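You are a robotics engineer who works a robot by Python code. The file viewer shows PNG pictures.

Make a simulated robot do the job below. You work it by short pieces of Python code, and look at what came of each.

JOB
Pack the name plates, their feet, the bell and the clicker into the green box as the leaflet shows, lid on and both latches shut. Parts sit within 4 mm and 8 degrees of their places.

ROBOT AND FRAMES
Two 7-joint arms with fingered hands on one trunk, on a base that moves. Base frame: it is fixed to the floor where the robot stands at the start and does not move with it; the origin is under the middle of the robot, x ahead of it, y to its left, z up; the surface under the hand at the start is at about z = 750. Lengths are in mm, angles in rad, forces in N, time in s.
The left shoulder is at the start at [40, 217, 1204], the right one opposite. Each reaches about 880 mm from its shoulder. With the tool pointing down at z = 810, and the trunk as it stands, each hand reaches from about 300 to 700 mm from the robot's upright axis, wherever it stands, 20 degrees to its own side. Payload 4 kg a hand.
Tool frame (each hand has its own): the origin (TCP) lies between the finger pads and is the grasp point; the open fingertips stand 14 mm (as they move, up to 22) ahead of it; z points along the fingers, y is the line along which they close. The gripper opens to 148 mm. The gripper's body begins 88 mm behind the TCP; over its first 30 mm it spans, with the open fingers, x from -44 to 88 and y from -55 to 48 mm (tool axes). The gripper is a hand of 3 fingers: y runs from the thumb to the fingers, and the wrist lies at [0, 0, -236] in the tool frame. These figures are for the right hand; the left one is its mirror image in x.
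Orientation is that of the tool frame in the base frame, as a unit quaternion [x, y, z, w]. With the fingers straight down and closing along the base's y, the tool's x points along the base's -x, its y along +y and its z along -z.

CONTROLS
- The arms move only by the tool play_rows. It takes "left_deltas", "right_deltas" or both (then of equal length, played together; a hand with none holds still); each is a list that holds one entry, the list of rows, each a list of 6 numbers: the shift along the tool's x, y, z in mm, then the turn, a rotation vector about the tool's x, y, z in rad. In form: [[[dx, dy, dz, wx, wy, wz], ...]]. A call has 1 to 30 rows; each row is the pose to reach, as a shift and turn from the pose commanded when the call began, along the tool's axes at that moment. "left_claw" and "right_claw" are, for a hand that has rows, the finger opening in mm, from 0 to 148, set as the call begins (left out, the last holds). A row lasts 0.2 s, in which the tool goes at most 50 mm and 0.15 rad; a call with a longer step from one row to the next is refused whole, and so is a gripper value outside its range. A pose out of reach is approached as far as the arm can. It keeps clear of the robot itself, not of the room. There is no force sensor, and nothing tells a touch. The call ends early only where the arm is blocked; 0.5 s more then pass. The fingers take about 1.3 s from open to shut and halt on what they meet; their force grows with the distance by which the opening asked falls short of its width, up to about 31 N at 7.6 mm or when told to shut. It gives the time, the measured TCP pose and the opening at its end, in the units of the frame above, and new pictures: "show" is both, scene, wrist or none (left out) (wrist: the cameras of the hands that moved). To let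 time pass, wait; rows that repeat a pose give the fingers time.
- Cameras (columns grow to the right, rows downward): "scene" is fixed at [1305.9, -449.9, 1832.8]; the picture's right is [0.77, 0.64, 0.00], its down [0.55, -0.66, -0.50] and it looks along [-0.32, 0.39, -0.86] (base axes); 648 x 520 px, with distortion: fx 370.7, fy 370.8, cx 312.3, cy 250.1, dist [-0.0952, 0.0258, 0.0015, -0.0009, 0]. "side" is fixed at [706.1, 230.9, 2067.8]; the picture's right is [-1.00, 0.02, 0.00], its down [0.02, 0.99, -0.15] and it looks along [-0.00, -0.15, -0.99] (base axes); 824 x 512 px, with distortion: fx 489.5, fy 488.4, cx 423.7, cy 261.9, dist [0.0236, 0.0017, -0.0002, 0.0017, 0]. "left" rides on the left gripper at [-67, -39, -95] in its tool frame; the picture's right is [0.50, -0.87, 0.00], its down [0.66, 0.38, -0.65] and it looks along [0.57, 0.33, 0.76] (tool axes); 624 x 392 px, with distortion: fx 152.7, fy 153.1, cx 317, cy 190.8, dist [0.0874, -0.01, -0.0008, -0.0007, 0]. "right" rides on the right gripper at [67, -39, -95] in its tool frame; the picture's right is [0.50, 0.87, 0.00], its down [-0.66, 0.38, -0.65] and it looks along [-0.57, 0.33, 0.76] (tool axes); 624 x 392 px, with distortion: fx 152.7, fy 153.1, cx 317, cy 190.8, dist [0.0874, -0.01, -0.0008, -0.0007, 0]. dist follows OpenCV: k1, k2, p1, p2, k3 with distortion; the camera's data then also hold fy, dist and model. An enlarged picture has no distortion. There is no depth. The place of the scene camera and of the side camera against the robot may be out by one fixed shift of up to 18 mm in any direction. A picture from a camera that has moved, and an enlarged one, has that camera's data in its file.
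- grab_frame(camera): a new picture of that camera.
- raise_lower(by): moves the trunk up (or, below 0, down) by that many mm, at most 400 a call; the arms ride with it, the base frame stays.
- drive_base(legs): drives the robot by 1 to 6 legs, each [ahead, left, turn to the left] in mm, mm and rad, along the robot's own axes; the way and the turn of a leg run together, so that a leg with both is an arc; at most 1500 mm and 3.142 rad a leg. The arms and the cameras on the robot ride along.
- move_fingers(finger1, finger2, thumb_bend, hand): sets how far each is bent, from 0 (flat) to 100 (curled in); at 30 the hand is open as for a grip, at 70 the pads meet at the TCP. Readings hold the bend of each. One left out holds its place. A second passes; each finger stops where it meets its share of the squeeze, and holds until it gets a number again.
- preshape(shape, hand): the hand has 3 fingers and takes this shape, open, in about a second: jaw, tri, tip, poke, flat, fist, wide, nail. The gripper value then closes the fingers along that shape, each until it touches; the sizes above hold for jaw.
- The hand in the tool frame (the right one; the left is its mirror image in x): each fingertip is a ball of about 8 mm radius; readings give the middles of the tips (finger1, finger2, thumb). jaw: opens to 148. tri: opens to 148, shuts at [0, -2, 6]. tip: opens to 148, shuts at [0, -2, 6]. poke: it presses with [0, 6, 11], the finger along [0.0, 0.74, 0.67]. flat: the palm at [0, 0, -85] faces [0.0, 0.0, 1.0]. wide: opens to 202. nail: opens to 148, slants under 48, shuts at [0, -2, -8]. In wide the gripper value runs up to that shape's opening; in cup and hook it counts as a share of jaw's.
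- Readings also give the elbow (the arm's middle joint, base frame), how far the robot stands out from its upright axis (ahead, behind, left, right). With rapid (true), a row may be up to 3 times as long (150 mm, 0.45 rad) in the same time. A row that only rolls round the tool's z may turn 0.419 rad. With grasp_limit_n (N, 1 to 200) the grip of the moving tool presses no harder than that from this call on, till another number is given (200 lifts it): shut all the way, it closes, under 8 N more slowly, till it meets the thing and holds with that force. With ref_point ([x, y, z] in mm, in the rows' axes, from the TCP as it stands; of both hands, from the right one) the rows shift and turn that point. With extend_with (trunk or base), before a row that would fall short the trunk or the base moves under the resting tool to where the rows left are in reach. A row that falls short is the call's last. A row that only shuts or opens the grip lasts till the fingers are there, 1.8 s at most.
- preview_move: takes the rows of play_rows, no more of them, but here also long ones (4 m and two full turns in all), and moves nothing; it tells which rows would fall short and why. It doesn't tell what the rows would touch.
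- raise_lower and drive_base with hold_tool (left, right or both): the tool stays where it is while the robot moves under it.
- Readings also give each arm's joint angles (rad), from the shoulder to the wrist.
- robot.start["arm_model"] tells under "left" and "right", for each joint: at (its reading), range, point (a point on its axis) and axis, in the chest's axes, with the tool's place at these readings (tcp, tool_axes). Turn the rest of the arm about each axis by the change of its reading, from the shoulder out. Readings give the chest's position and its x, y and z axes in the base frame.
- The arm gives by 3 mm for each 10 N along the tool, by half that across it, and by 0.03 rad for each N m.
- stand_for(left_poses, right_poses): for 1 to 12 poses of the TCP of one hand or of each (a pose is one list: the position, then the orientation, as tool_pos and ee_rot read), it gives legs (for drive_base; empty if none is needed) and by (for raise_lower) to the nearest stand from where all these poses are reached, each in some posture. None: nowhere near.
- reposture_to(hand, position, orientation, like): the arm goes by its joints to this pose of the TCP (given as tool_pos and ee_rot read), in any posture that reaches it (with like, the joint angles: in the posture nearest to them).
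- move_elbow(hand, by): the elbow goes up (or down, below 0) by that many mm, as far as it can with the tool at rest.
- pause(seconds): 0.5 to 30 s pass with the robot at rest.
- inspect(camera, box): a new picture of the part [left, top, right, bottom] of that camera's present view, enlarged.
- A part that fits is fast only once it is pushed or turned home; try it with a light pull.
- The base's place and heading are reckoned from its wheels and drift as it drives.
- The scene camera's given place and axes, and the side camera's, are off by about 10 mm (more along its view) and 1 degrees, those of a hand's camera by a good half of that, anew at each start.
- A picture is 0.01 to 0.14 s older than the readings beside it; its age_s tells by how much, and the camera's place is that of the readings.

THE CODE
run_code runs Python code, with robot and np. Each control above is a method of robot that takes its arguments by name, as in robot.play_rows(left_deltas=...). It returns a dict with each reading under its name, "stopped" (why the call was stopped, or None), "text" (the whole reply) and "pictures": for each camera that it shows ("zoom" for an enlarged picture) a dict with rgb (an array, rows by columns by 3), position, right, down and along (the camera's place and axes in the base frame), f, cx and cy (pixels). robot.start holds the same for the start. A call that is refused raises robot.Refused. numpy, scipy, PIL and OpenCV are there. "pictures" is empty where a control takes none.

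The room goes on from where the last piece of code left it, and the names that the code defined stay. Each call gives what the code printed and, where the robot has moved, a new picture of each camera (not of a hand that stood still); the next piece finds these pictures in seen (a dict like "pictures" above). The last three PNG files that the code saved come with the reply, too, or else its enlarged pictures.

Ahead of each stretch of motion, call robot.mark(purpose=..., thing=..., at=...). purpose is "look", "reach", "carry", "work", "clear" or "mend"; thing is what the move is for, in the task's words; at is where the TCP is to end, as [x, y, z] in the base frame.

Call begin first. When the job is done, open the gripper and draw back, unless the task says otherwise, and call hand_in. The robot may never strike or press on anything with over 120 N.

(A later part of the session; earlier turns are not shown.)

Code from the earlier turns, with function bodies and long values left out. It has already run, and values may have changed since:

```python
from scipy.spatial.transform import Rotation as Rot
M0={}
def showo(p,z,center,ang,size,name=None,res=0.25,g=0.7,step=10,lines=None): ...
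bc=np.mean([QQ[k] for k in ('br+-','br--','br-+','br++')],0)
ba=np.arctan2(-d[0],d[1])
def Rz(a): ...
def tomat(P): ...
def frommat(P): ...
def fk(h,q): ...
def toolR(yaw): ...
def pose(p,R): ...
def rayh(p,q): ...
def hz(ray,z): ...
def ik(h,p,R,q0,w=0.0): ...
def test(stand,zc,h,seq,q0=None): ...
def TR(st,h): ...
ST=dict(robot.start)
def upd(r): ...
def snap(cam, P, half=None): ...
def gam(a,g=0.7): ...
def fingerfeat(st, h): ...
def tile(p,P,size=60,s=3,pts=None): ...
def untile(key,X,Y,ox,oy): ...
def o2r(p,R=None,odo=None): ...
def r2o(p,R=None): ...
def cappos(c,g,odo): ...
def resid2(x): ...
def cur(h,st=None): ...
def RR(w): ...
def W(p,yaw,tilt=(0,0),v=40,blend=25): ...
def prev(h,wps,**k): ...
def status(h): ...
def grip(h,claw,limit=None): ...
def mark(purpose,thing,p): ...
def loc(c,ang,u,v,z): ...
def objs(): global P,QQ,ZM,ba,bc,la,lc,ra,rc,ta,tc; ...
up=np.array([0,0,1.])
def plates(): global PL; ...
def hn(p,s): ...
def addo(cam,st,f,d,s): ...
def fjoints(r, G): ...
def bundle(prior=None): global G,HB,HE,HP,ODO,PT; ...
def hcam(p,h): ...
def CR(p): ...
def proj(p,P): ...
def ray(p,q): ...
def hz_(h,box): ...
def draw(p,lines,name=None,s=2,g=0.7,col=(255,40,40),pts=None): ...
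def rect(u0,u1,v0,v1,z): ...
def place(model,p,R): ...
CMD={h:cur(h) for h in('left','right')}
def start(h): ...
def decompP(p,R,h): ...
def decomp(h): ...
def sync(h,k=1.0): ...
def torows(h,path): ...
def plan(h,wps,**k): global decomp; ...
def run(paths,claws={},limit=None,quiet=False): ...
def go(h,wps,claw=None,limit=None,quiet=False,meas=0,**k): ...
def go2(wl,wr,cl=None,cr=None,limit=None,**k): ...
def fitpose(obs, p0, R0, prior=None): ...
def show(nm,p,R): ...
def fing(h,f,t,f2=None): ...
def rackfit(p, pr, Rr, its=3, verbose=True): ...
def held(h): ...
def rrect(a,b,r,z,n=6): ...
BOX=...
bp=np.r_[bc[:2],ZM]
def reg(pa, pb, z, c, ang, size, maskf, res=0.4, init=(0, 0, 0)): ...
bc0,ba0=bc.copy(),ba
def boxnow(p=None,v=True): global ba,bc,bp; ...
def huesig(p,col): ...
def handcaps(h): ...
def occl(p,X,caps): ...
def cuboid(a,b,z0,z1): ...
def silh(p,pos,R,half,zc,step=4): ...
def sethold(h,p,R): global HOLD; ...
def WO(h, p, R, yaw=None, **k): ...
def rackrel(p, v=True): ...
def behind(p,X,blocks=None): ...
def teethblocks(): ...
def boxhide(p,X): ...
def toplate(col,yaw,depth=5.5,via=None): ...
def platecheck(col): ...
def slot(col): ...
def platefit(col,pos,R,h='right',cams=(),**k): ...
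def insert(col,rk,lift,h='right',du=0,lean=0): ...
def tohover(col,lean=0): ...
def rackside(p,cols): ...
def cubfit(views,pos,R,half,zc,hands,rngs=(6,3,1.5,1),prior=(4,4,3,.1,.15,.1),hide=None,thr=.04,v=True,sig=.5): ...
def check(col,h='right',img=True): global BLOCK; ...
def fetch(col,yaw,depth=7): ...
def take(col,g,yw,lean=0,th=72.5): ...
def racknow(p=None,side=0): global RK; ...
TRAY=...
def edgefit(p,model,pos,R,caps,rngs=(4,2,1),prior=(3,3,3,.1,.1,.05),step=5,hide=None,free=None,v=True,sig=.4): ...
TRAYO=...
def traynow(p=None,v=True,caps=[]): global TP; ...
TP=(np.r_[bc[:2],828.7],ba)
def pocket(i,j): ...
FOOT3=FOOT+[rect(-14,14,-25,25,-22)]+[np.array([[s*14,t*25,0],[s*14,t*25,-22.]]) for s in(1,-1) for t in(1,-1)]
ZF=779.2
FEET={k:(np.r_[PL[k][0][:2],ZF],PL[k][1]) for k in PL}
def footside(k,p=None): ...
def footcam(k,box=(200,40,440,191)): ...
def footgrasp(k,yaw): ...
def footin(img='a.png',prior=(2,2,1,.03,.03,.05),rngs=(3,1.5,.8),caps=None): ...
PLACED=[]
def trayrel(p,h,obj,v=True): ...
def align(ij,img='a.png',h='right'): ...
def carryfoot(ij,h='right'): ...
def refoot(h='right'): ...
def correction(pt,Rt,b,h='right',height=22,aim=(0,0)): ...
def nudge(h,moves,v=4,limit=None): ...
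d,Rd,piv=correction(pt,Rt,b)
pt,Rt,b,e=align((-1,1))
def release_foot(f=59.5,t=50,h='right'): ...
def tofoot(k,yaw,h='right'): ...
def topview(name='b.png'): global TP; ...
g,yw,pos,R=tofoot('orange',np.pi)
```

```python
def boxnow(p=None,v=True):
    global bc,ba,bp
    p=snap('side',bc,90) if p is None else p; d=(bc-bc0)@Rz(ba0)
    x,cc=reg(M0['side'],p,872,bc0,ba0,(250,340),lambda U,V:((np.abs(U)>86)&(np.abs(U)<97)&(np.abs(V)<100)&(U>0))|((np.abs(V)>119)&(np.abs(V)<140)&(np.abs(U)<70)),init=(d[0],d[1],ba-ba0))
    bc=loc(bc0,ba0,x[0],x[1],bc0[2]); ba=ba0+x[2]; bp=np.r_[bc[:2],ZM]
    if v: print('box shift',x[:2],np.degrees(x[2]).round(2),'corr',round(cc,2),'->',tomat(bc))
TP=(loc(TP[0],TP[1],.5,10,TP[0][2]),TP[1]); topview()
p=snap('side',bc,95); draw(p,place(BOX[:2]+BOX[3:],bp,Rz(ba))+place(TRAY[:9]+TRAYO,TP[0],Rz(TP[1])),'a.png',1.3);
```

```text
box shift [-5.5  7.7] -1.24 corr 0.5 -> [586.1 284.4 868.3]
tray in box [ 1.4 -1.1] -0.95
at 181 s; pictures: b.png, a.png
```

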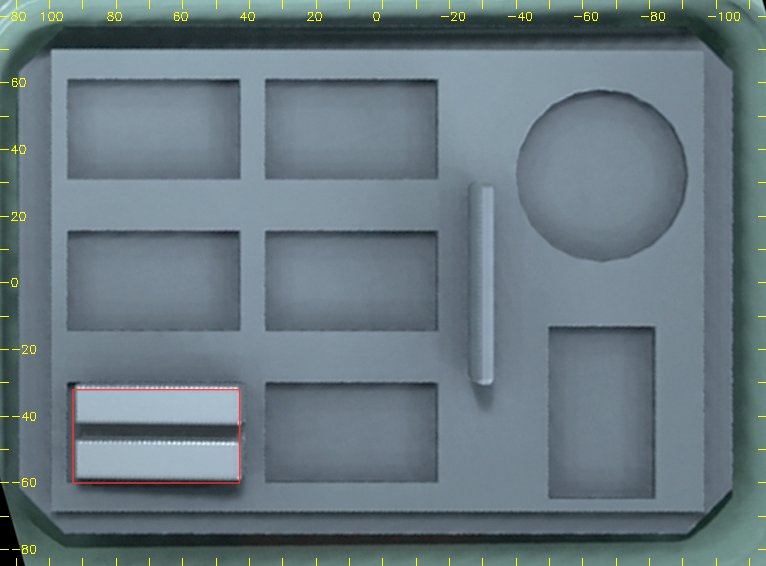

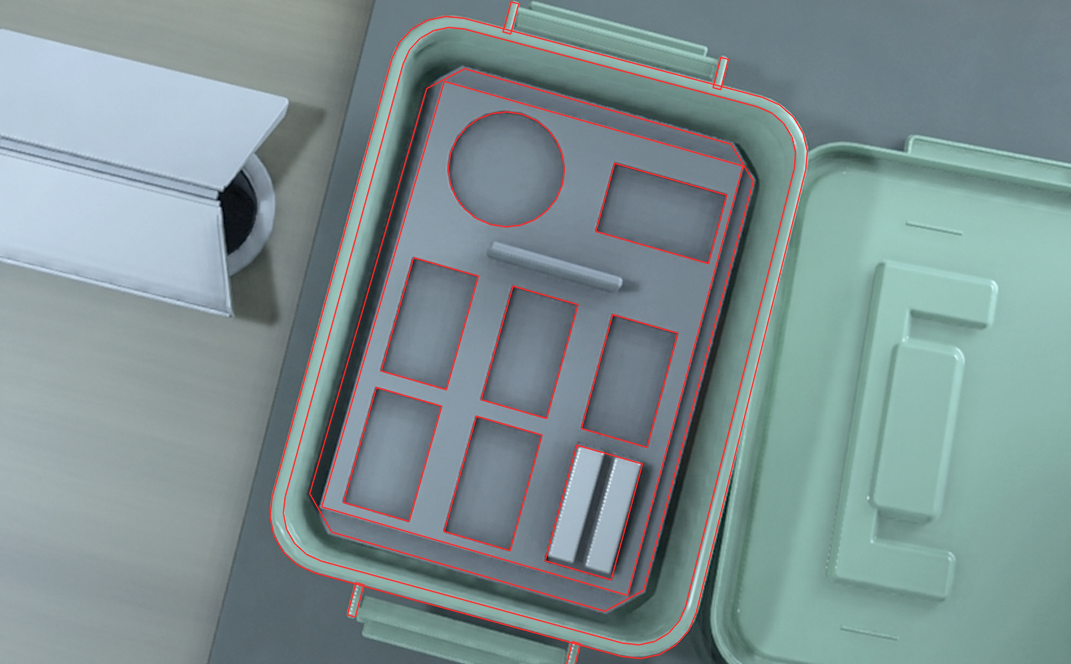

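```python
def takefoot(k,yaw,pos,R,tilt=0,dv=0,dep=5.5,f=65,t=58.0):
    # tilt>0: wrist leans to the thumb's side; dv: hand's shift along the foot (mat y)
    c=np.r_[(.5*(pos+FEET[k][0]))[:2],ZF]; a=FEET[k][1]; sg=-1 if abs(yaw-np.pi)<1 else 1
    c=np.r_[pos[:2],ZF]; T_=(Rz(a)@[0,-sg*np.radians(tilt),0])[:2]
    g=loc(c,a,sg*(12.3-6*np.sin(np.radians(tilt))),dv,ZF-dep+6-9*np.sin(np.radians(tilt)))
    go('right',[W(g+up*14,a+yaw,T_,v=14,blend=5),W(g,a+yaw,T_,v=9)],limit=200,meas=.8)
    fing('right',f,t); sethold('right',c,Rz(a)); refoot()
takefoot('orange',np.pi,pos,R,tilt=6,dep=4.7)
mark('carry','foot',pocket(-1,0))
def carryfoot(ij,h='right',hov=4.5):
    t=pocket(*ij); w=decompP(*CMD[h],h); Rs=Rz(TP[1])
    if held(h)[1][:,0]@Rs[:,0]<0: Rs=Rs@Rz(np.pi)
    side=frommat([max(0,400-tomat(w[:3])[0])*.9,0,0])
    wps=[W(w[:3]+up*18,w[3],w[4:],v=12,blend=8),W(np.r_[w[:2],925]+side,w[3],w[4:],v=38,blend=35),WO(h,np.r_[t[:2],925],Rs,v=42,blend=25),WO(h,t+up*(5.6+hov),Rs,v=22)]
    go(h,wps); print(ST[h+'_fingertips']); refoot()
carryfoot((-1,0)); pt,Rt,b,e=align((-1,0))
```

```text
right mat [640.6   5.5 780.1] yaw 179.61 tilt [-0.08, 5.71] open 49.7 q [1.34, 0.48, -1.79, 0.86, -1.92, 1.52, -0.06] t 183.0
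  rows 4 err [ 2.1 -0.1  0.5] [-0.08, -0.18, -0.25]
open 27.9 bend [66.0, 66.0, 57.0] tips [[13.1, 8.9, 6.8], [-14.1, 9.6, 5.5], [-0.2, -31.3, 5.6]]
edges 125 med 0.3
foot in tool [ -0.5 -11.2   0.4]
foot mat [651.3   6.3 778.6] yaw,pitch(about y),roll(about x) [-0.58, 2.36, 0.89]
right mat [531.5 295.3 867.4] yaw 177.98 tilt [-0.69, 3.18] open 27.6 q [1.5, 0.19, -1.74, 1.5, -2.09, 1.68, 0.84] t 188.2
  rows 16 err [0.8 2.2 0.4] [0.16, 0.14, -0.25]
[[14.6, 8.1, 4.0], [-12.8, 7.4, 4.4], [-0.2, -31.3, 5.6]]
edges 115 med 0.37
foot in tool [ -0.7 -11.7   0.7]
foot mat [543.2 295.6 866.1] yaw,pitch(about y),roll(about x) [-1.17, 2.21, -1.44]
edges 115 med 0.34
foot in tool [ -0.7 -11.7   0.7]
foot mat [543.2 295.6 866. ] yaw,pitch(about y),roll(about x) [-1.13, 2.39, -1.54]
edges 134 med 0.32
tray seen off by [-0.6  0.8  0.5] | bottom vs pocket (u,v,h) [0.9, 1.24, 3.8] yaw,tilts [1.12, 1.96, -1.76]
at 188 s; pictures: scene, right, side, a.png
```

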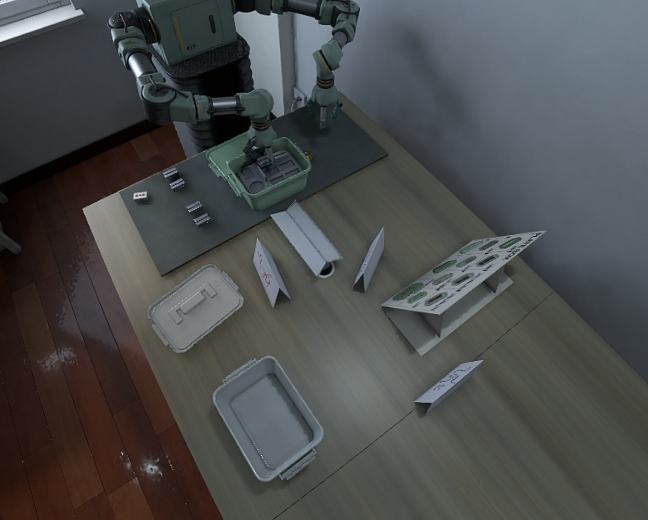

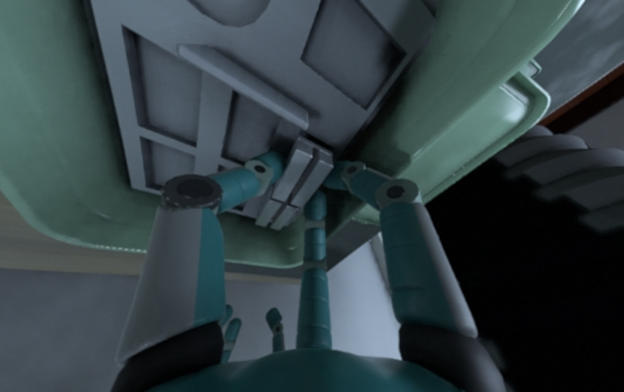

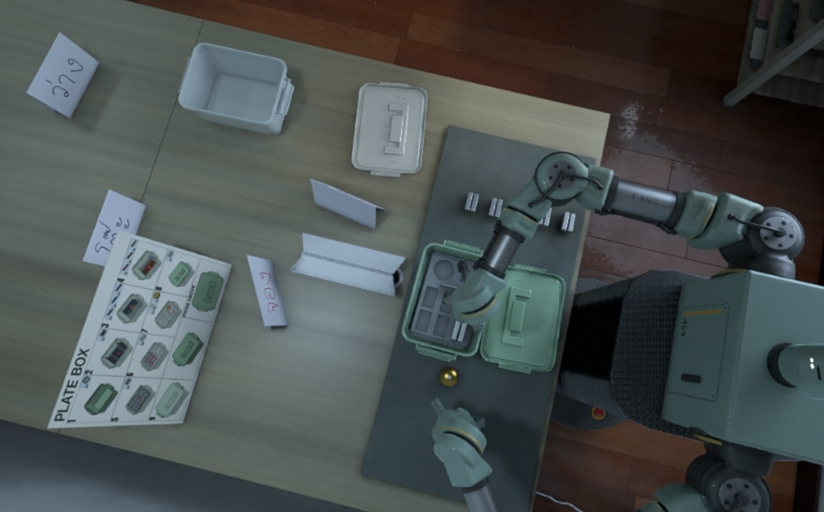

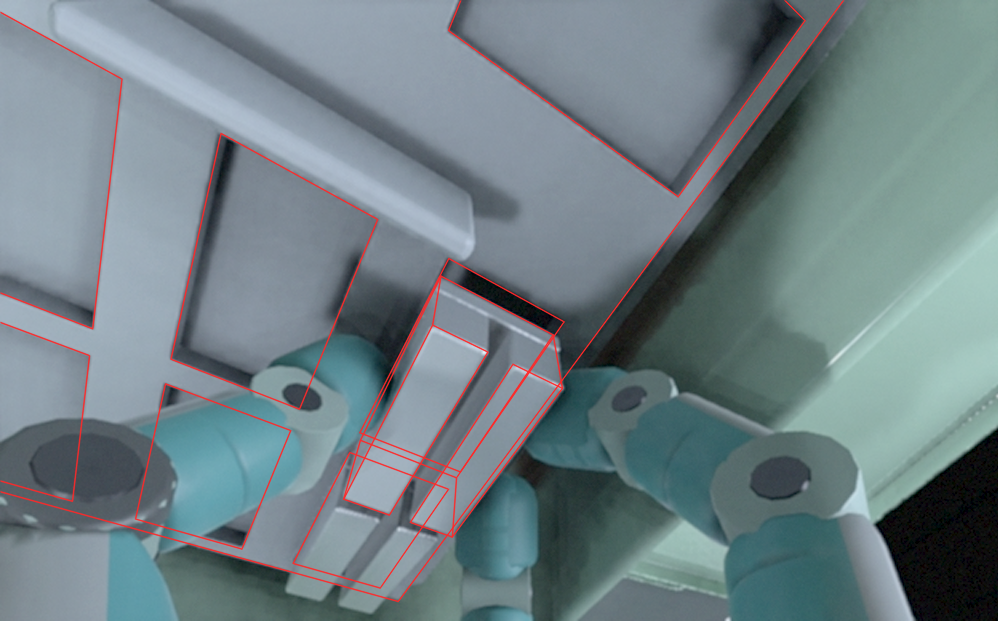

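```python
import inspect as _i
refoot()
pt,Rt,b,e=align((-1,0))
print(b,e)
```

```text
edges 115 med 0.35
foot in tool [ -0.7 -11.7   0.7]
foot mat [543.2 295.6 866. ] yaw,pitch(about y),roll(about x) [-1.12, 2.59, -1.59]
edges 115 med 0.36
foot in tool [ -0.7 -11.7   0.7]
foot mat [543.2 295.6 866. ] yaw,pitch(about y),roll(about x) [-1.12, 2.61, -1.58]
edges 133 med 0.34
tray seen off by [-0.6  0.8  0.5] | bottom vs pocket (u,v,h) [0.81, 1.28, 3.74] yaw,tilts [1.09, 2.14, -1.73]
[0.8 1.3 3.7] [ 0.  0. -0.]
at 188 s; pictures: a.png
```

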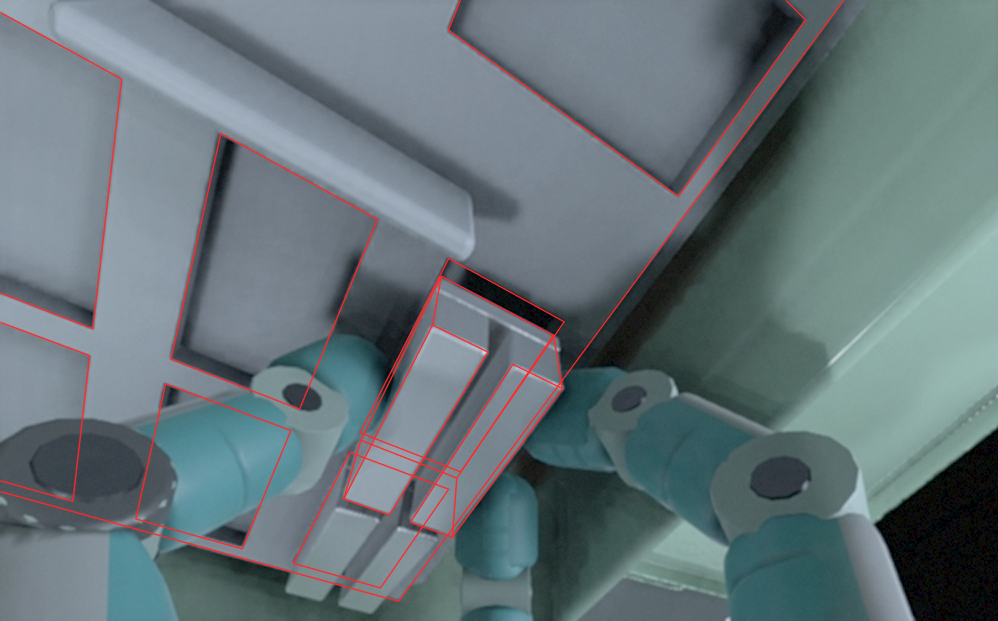

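```python
print({k:tomat(v[0]) for k,v in FEET.items()})
```

```text
{'orange': array([651.6,   5. , 779.2]), 'purple': array([584.8,   5.1, 779.2]), 'green': array([518.8,   5.2, 779.2]), 'red': array([452.4,  -2.6, 779.3]), 'blue': array([385.1,  -2.5, 779.2]), 'yellow': array([320.3,  -2.5, 779.2])}
at 188 s; pictures: none, as the robot has not moved
```

```python
d,Rd,piv=correction(pt,Rt,b)
mark('carry','foot',cur('right')[0]+d-up*(b[2]+3.5))
nudge('right',[(d-up*.5,Rd,piv),(d-up*(b[2]+3.5),Rd,piv)],v=2.5)
print(ST['right_bend'],ST['right_fingertips'])
refoot(); pt,Rt,b,e=align((-1,0))
```

```text
[66.0, 66.0, 57.0] [[14.6, 8.1, 4.0], [-12.8, 7.4, 4.4], [-0.2, -31.3, 5.6]]
edges 116 med 0.37
foot in tool [ -0.7 -11.8   0.6]
foot mat [540.8 294.2 859.4] yaw,pitch(about y),roll(about x) [-2.26, 0.66, -0.5]
edges 116 med 0.35
foot in tool [ -0.7 -11.8   0.6]
foot mat [540.8 294.2 859.4] yaw,pitch(about y),roll(about x) [-2.24, 0.71, -0.53]
edges 123 med 0.34
tray seen off by [-1.2  0.2  0.8] | bottom vs pocket (u,v,h) [-0.23, 0.6, -3.17] yaw,tilts [0.13, 0.2, -0.56]
at 191 s; pictures: scene, right, side, a.png
```

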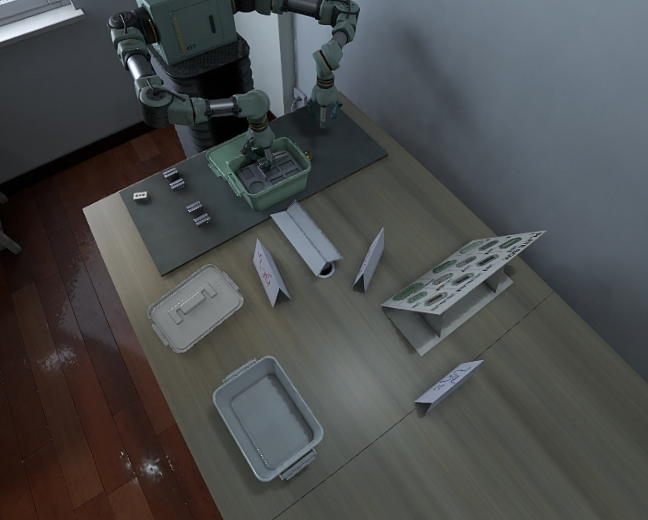

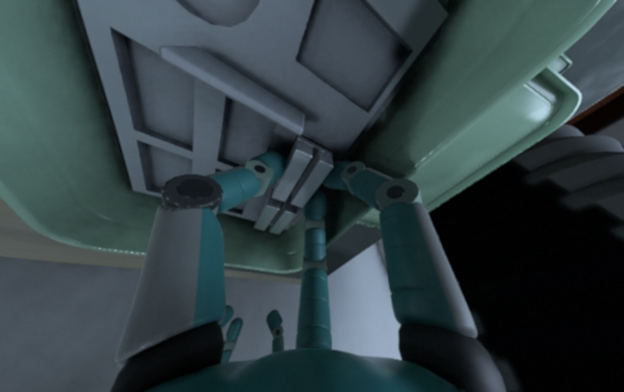

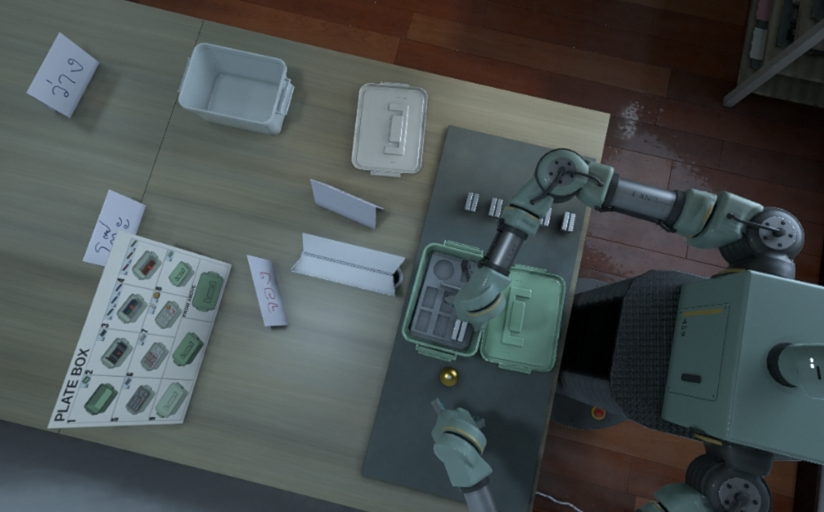

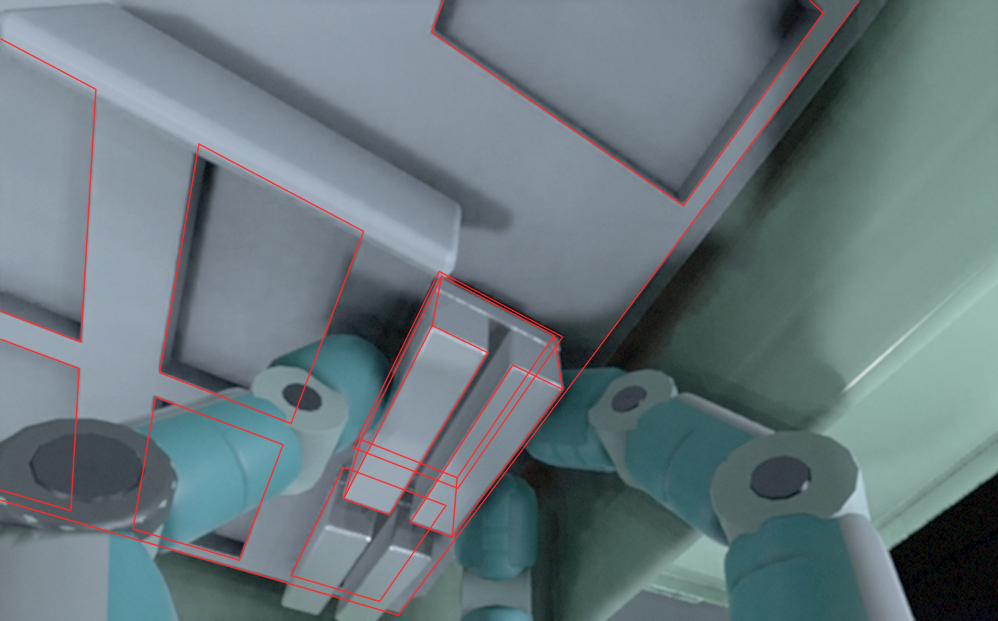

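```python
d,Rd,piv=correction(pt,Rt,b)
nudge('right',[(d*.5-up*2.0,np.eye(3),piv)],v=2.5)
release_foot(62,50)
PLACED.append((-1,0))
footside('purple')
p=hz_('right',[170,50,460,232]); draw(p,[],'a.png',1.6,.6)
```

```text
open 39.9 bend [67.0, 62.0, 51.0] tips [[10.6, 9.3, 3.8], [-20.2, 11.8, 5.0], [-0.3, -44.3, 5.3]]
purple [584.8   5.1 779.2] 0.05
at 193 s; pictures: scene, right, side, a.png
```

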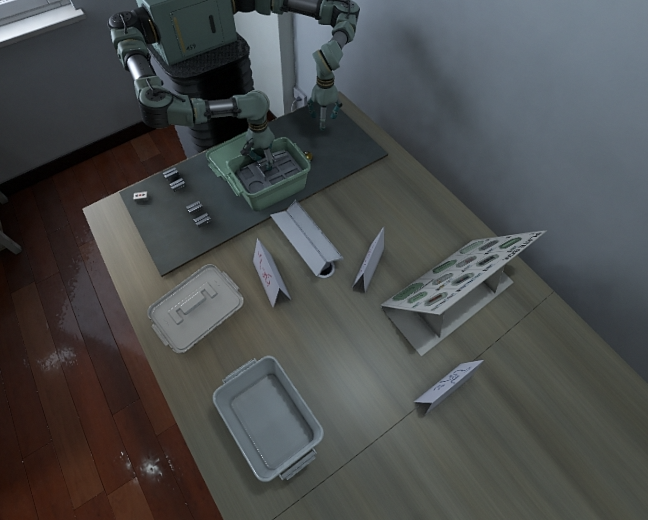

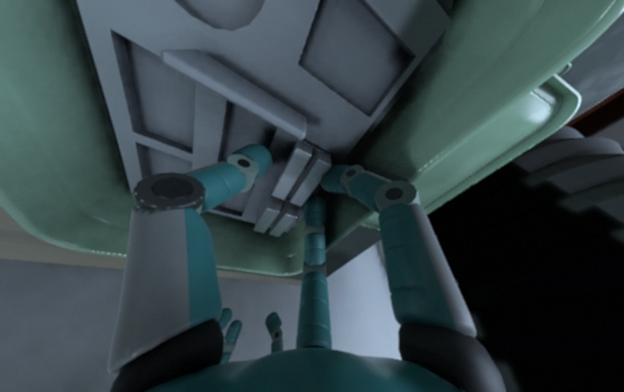

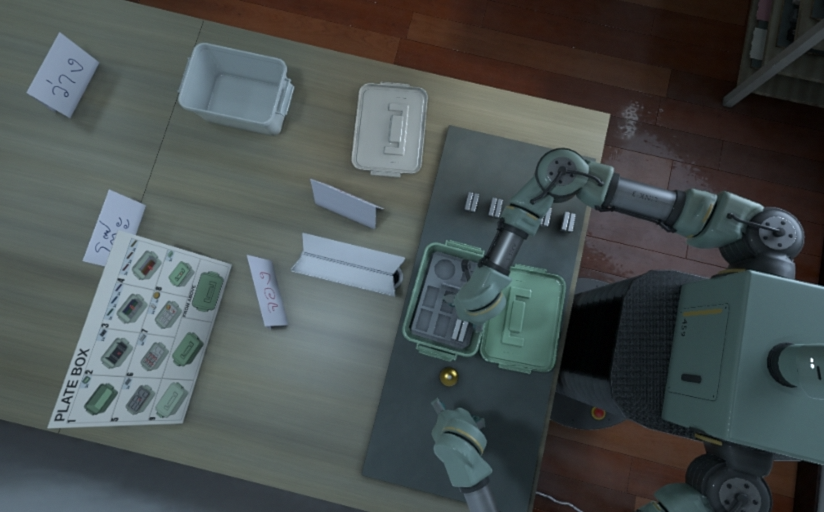

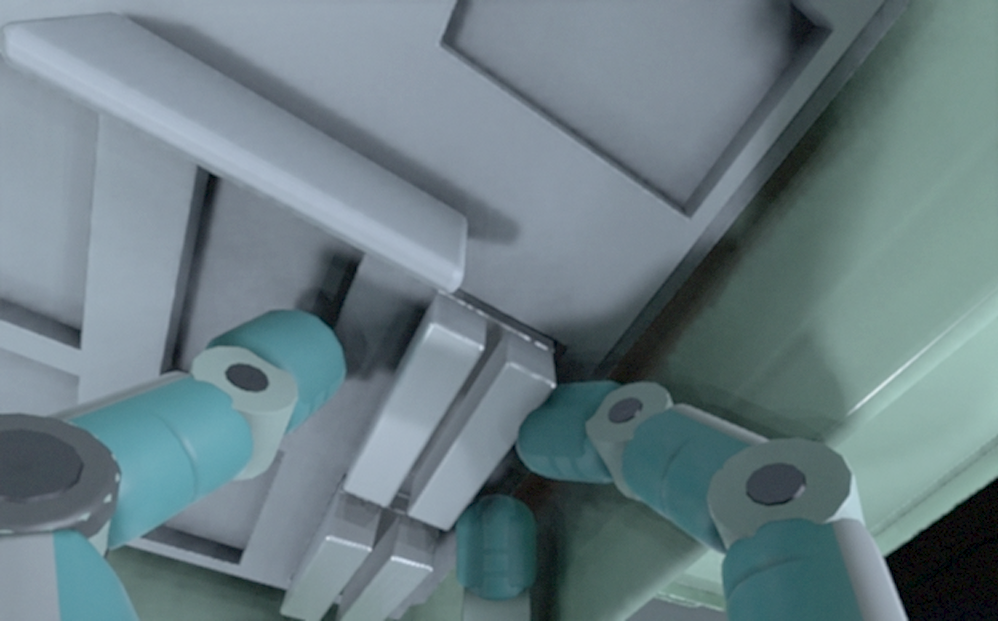

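```python
topview('b.png')
p=hz_('right',[310,120,470,240]); draw(p,[],'a.png',1.6,.6)
r=robot.grab_frame(camera='right'); print(r['text'][:1200])
p0,R0=cur('right'); show('tcp',p0,R0); print((p0-bc)@Rz(ba))
```

```text
box shift [-7.4  6.7] -1.86 corr 0.48 -> [584.1 283.4 868.3]
tray in box [ 1.7 -1.2] -0.84
taken
tcp mat [529.7 292.2 858.9] yaw,pitch(about y),roll(about x) [-93.17, 0.65, 178.91]
[-54.7   6.9  -9.4]
at 193 s; pictures: b.png, a.png
```

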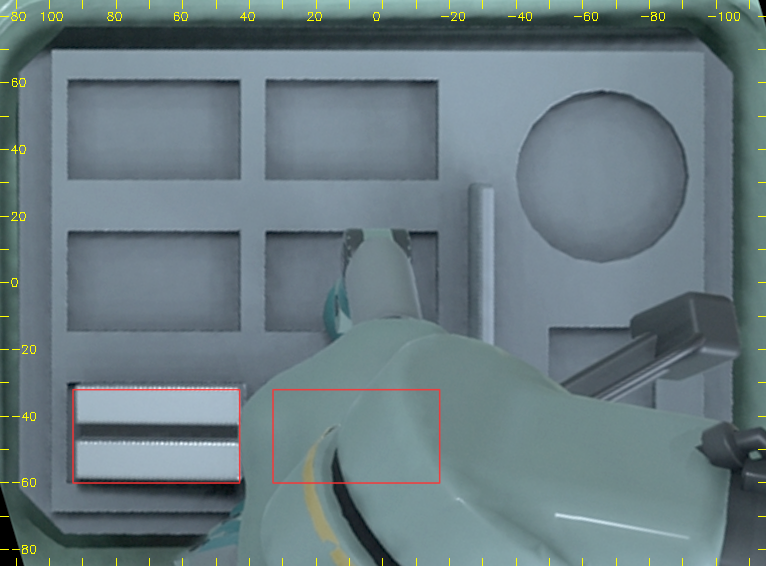

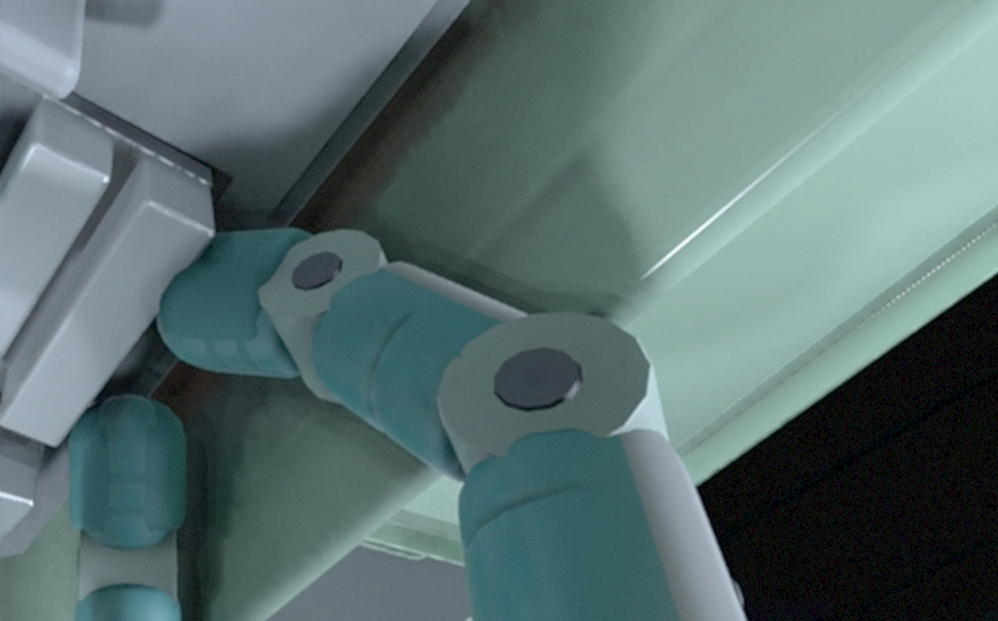

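```python
p0,R0=cur('right'); piv=p0+R0@np.array([0,10,5.]); bv=Rz(ba)[:,1]
Rd=Rot.from_rotvec(bv*np.radians(5)).as_matrix()
mark('clear','foot',p0+up*20)
nudge('right',[(up*1.0-Rz(ba)[:,0]*.5,Rd,piv),(up*20-Rz(ba)[:,0]*.5,Rd,piv)],v=7)
print(ST['right_bend'],ST['right_fingertips'])
p=hz_('right',[170,50,460,232]); pt,Rt=trayrel(p,'right',[])
draw(p,place(TRAY[:9],pt,Rt)+place(FOOT3,pt+Rt@[-46,8,27],Rt),'a.png',1.6,.6)
```

```text
[62.0, 62.0, 51.0] [[19.8, 11.3, 5.8], [-20.5, 12.6, 5.8], [-0.4, -44.8, 5.8]]
edges 143 med 0.35
at 195 s; pictures: scene, right, side, a.png
```

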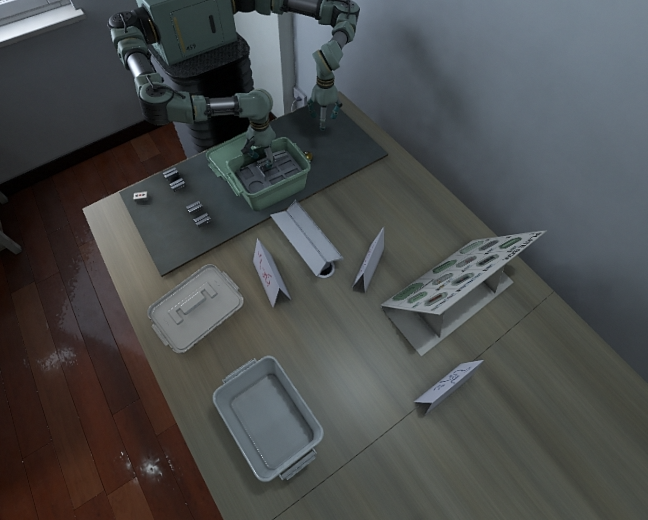

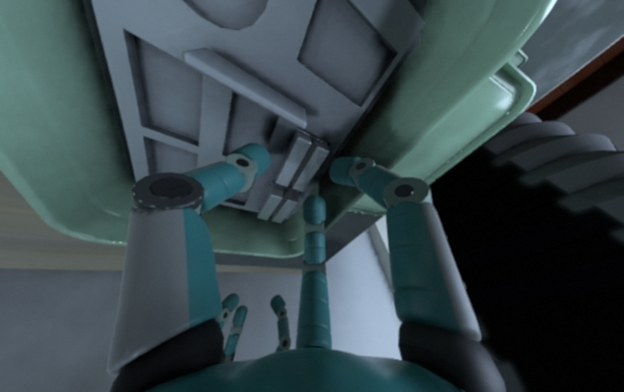

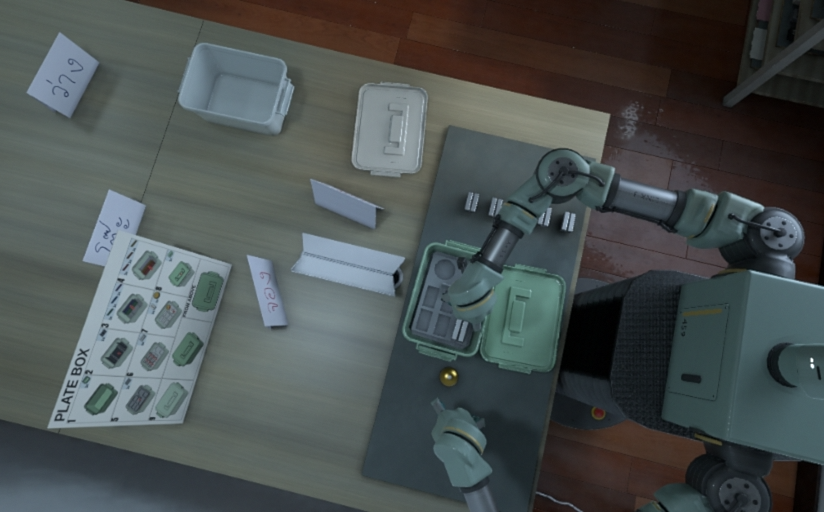

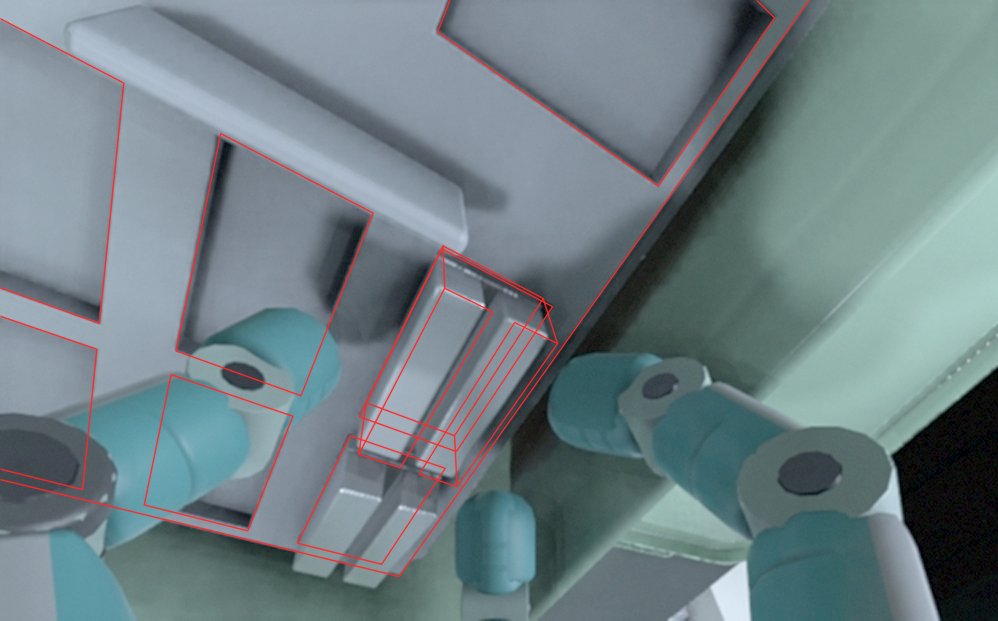

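```python
def tofoot(k,yaw,h='right',lift=0):
    g,yw=footgrasp(k,yaw); w=decompP(*CMD[h],h); mark('reach','foot',g)
    inw=-cur(h)[1][:,1]*[1,1,0]
    via=np.r_[g[:2],905]+frommat([max(0,380-tomat(g)[0]),20,0])
    wps=[W(w[:3]+up*lift,w[3],w[4:],v=14,blend=6)] if lift else []
    go(h,wps+[W(np.r_[w[:2]+inw[:2]*(0 if lift else 6),918],w[3],v=34,blend=22),W(via,yw,v=42,blend=45),W(g+up*30,yw,v=28)])
    pos,R,p=footcam(k,(215,90,415,216)); draw(p,place(FOOT3,pos,R),'c.png',1.0)
    return g,yw,pos,R
g,yw,pos,R=tofoot('purple',np.pi)
topview('b.png')
```

```text
right mat [572.2   3.9 808.6] yaw 179.95 tilt [0.14, 0.18] open 44.9 q [1.43, 0.77, -1.82, 1.5, -2.07, 1.45, 0.35] t 198.6
  rows 13 err [-1.9 -1.2 -0.6] [-0.1, 0.18, 0.14]
edges 96 med 0.25
purple seen off by [-0.8  0.3 -0.1] -0.16
box shift [-7.5  6.6] -1.85 corr 0.52 -> [584.1 283.3 868.3]
tray in box [ 1.5 -1.2] -0.88
at 199 s; pictures: scene, right, side, c.png, b.png
```

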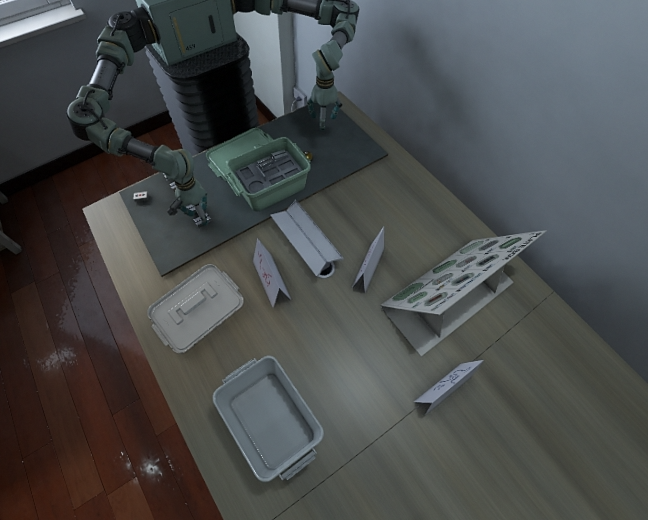

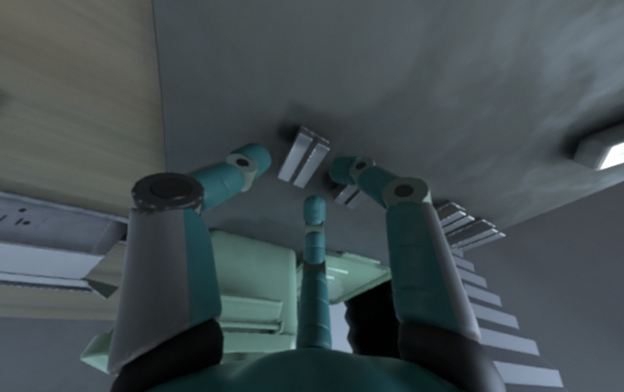

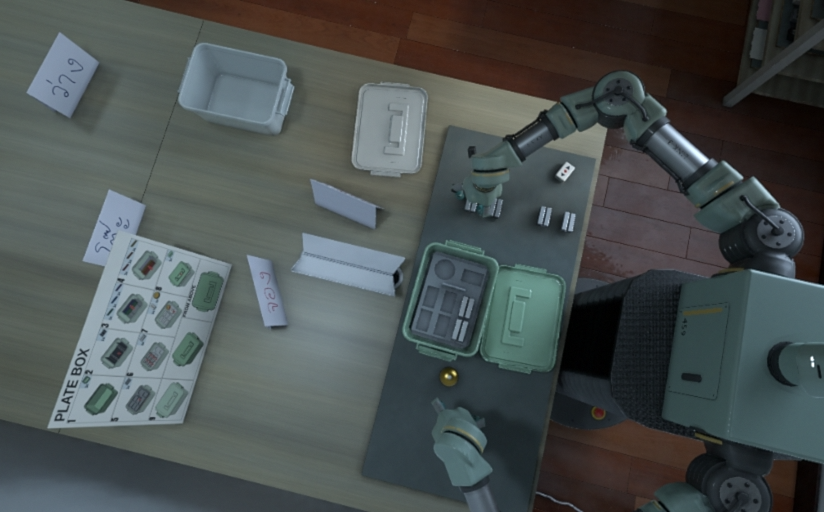

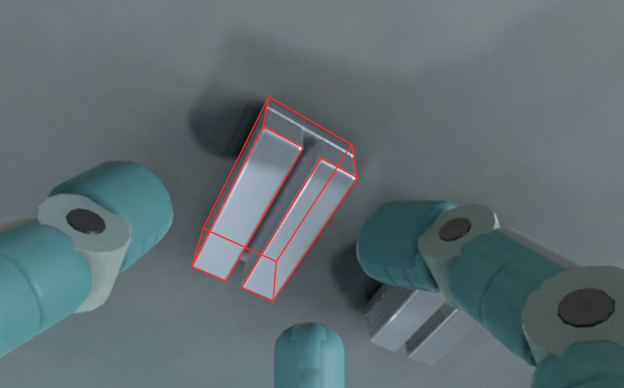

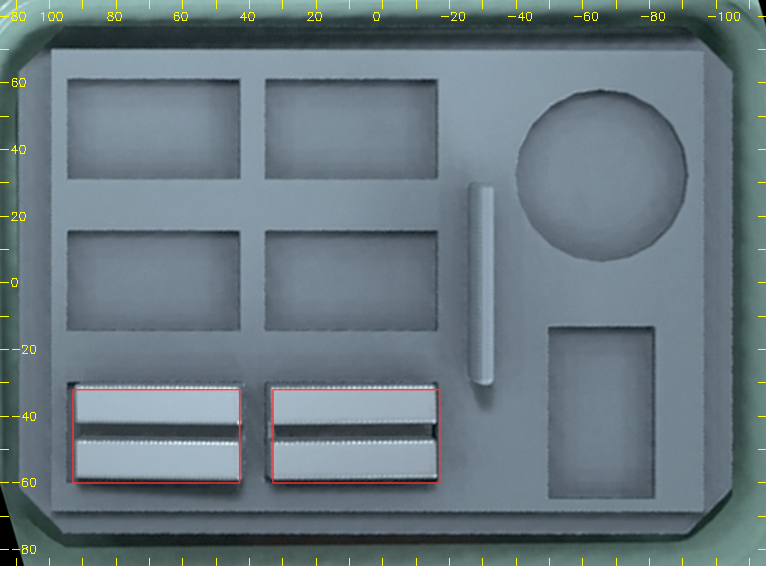

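```python
def takefoot(k,yaw,pos,R,tilt=0,dv=0,dep=5.5,f=65,t=58.0,bias=3.0):
    a=FEET[k][1]; sg=-1 if abs(yaw-np.pi)<1 else 1
    c=np.r_[pos[:2],ZF]; T_=(Rz(a)@[0,-sg*np.radians(tilt),0])[:2]
    g=loc(c,a,sg*(12.3-6*np.sin(np.radians(tilt))),dv,ZF-dep+6-9*np.sin(np.radians(tilt)))
    bi=Rz(a)[:,0]*sg
    go('right',[W(g+up*14+bi*bias,a+yaw,T_,v=14,blend=5),W(g+bi*.5,a+yaw,T_,v=9)],limit=200,meas=.8)
    fing('right',f,t); sethold('right',c,Rz(a)); refoot()
takefoot('purple',np.pi,pos,R,tilt=4,dep=5.0)
pos,R=footin('a.png',prior=(.7,.7,.4,.015,.015,.015),rngs=(1.5,.8))
```

```text
right mat [572.4   7.  779.5] yaw 180.11 tilt [-0.19, 3.9] open 44.9 q [1.38, 0.7, -1.83, 1.38, -2.02, 1.45, 0.28] t 199.9
  rows 4 err [ 0.7  1.6 -0.1] [0.06, -0.21, -0.05]
open 28.3 bend [66.0, 65.0, 57.0] tips [[13.1, 8.0, 5.4], [-14.6, 8.2, 5.9], [-0.3, -32.0, 6.0]]
edges 122 med 0.35
foot in tool [ -0.2 -11.3  -0.4]
foot mat [583.7   6.9 778.8] yaw,pitch(about y),roll(about x) [-0.22, 1.91, 0.13]
edges 122 med 0.32
foot in tool [ -0.2 -11.3  -0.3]
foot mat [583.6   7.  778.7] yaw,pitch(about y),roll(about x) [-0.19, 2.04, 0.15]
at 201 s; pictures: scene, right, side, a.png
```

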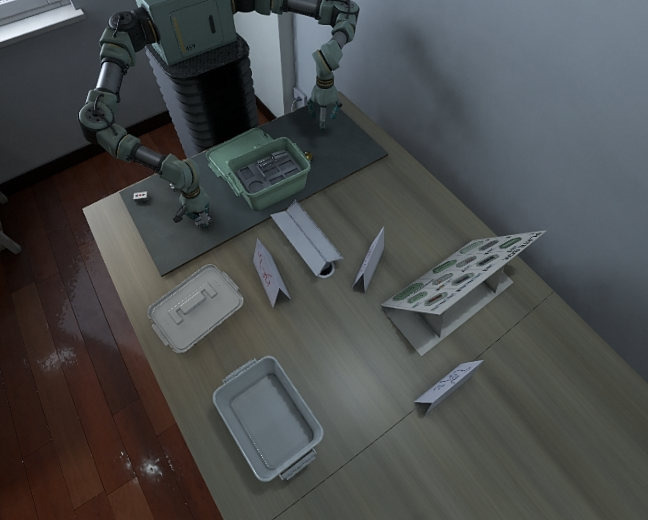

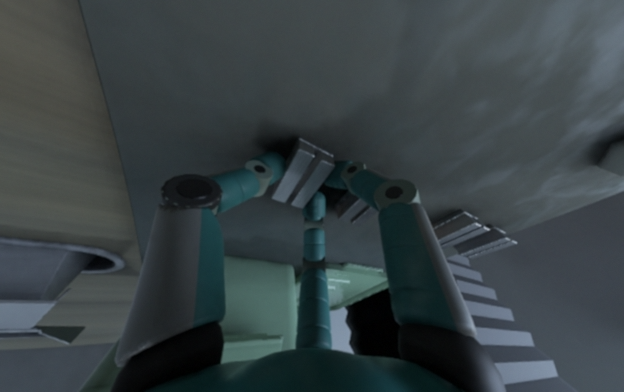

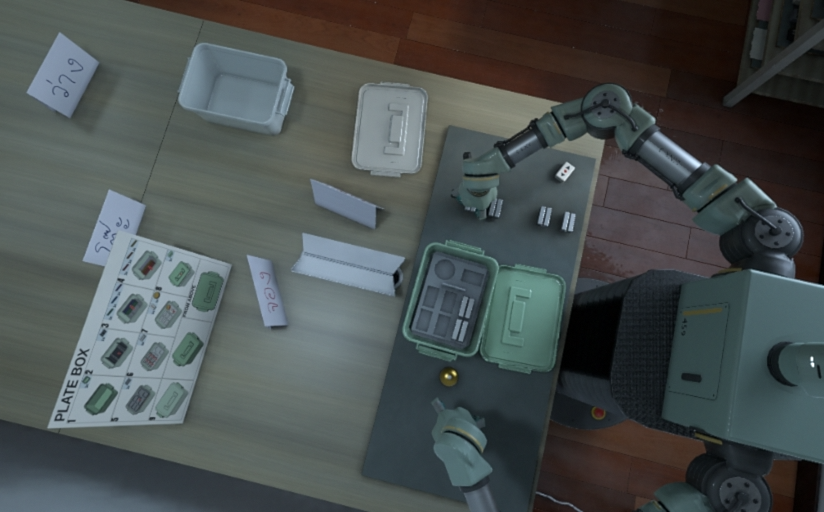

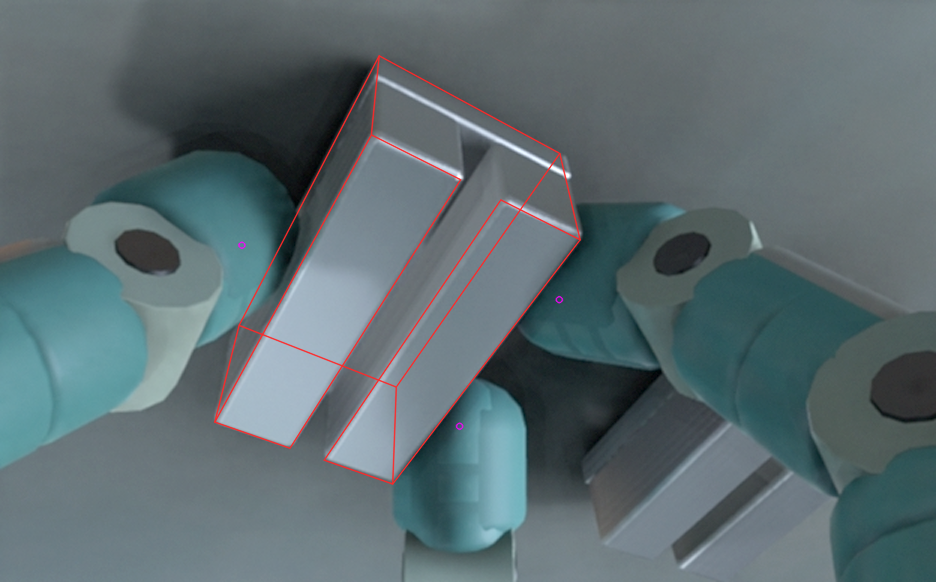

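```python
mark('carry','foot',pocket(0,1))
carryfoot((0,1))
pt,Rt,b,e=align((0,1))
```

```text
right mat [579.4 351.9 865.9] yaw 177.57 tilt [-0.14, 2.02] open 27.7 q [1.5, -0.01, -1.75, 1.13, -2.04, 1.66, 0.69] t 205.2
  rows 16 err [ 1.8  1.6 -0.1] [0.12, 0.09, -0.0]
[[14.7, 8.4, 6.5], [-13.7, 8.6, 5.8], [0.3, -31.4, 7.0]]
edges 125 med 0.3
foot in tool [  0.8 -11.6   0.2]
foot mat [590.9 350.6 865.2] yaw,pitch(about y),roll(about x) [-1.87, 0.43, 1.58]
edges 125 med 0.32
foot in tool [  0.8 -11.6   0.4]
foot mat [590.9 350.6 865.1] yaw,pitch(about y),roll(about x) [-1.9, 0.49, 1.72]
edges 156 med 0.34
tray seen off by [ 0.1 -1.   0.6] | bottom vs pocket (u,v,h) [1.75, 2.44, 2.87] yaw,tilts [0.92, 0.97, 1.56]
at 205 s; pictures: scene, right, side, a.png
```

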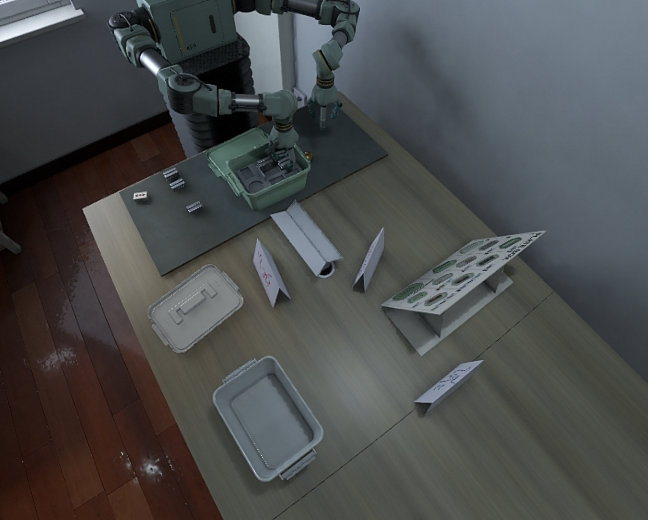

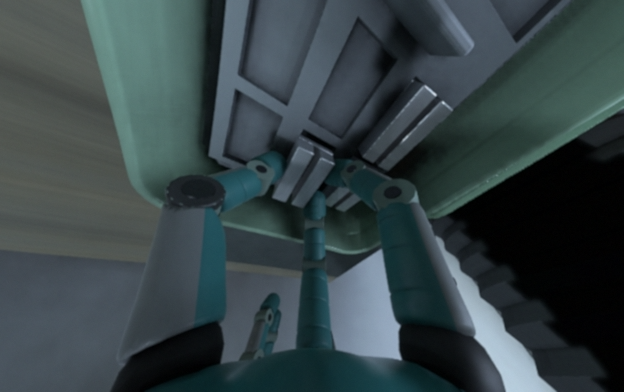

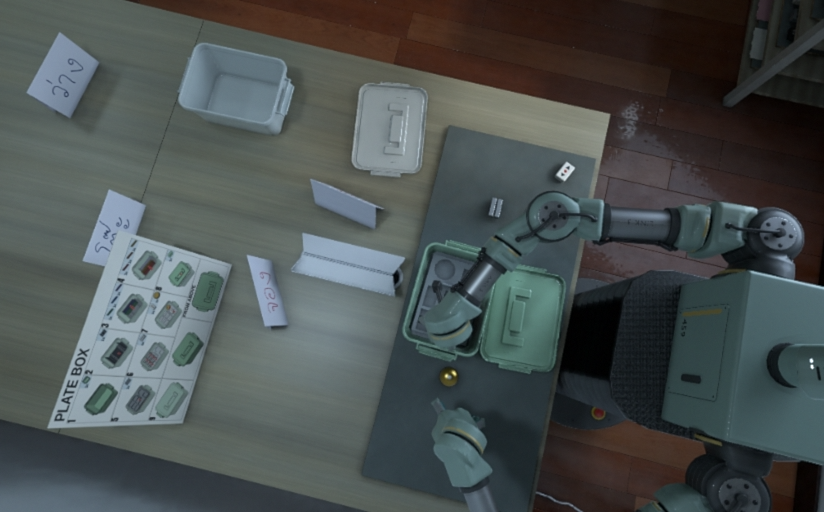

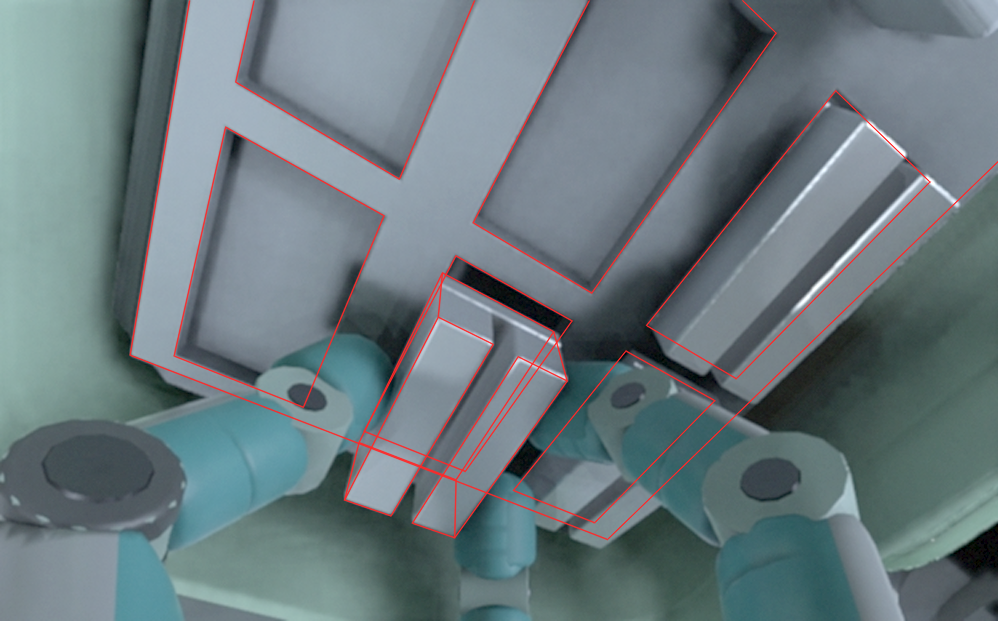

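```python
d,Rd,piv=correction(pt,Rt,b)
nudge('right',[(d-up*.3,Rd,piv),(d-up*(b[2]+4.0),Rd,piv)],v=2.5)
print(ST['right_bend'],ST['right_fingertips'])
refoot(); pt,Rt,b,e=align((0,1))
```

```text
[65.0, 65.0, 58.0] [[14.7, 8.4, 6.5], [-13.7, 8.6, 5.8], [0.3, -31.4, 7.0]]
edges 123 med 0.31
foot in tool [ -0.  -11.6   0.6]
foot mat [589.  349.8 857.7] yaw,pitch(about y),roll(about x) [-3.26, 0.21, -0.26]
edges 122 med 0.3
foot in tool [ -0.1 -11.6   0.6]
foot mat [589.  349.9 857.7] yaw,pitch(about y),roll(about x) [-3.27, 0.29, -0.28]
edges 125 med 0.24
tray seen off by [-0.5 -0.3  1.4] | bottom vs pocket (u,v,h) [0.43, 0.15, -5.29] yaw,tilts [-0.29, 0.62, -0.42]
at 208 s; pictures: scene, right, side, a.png
```

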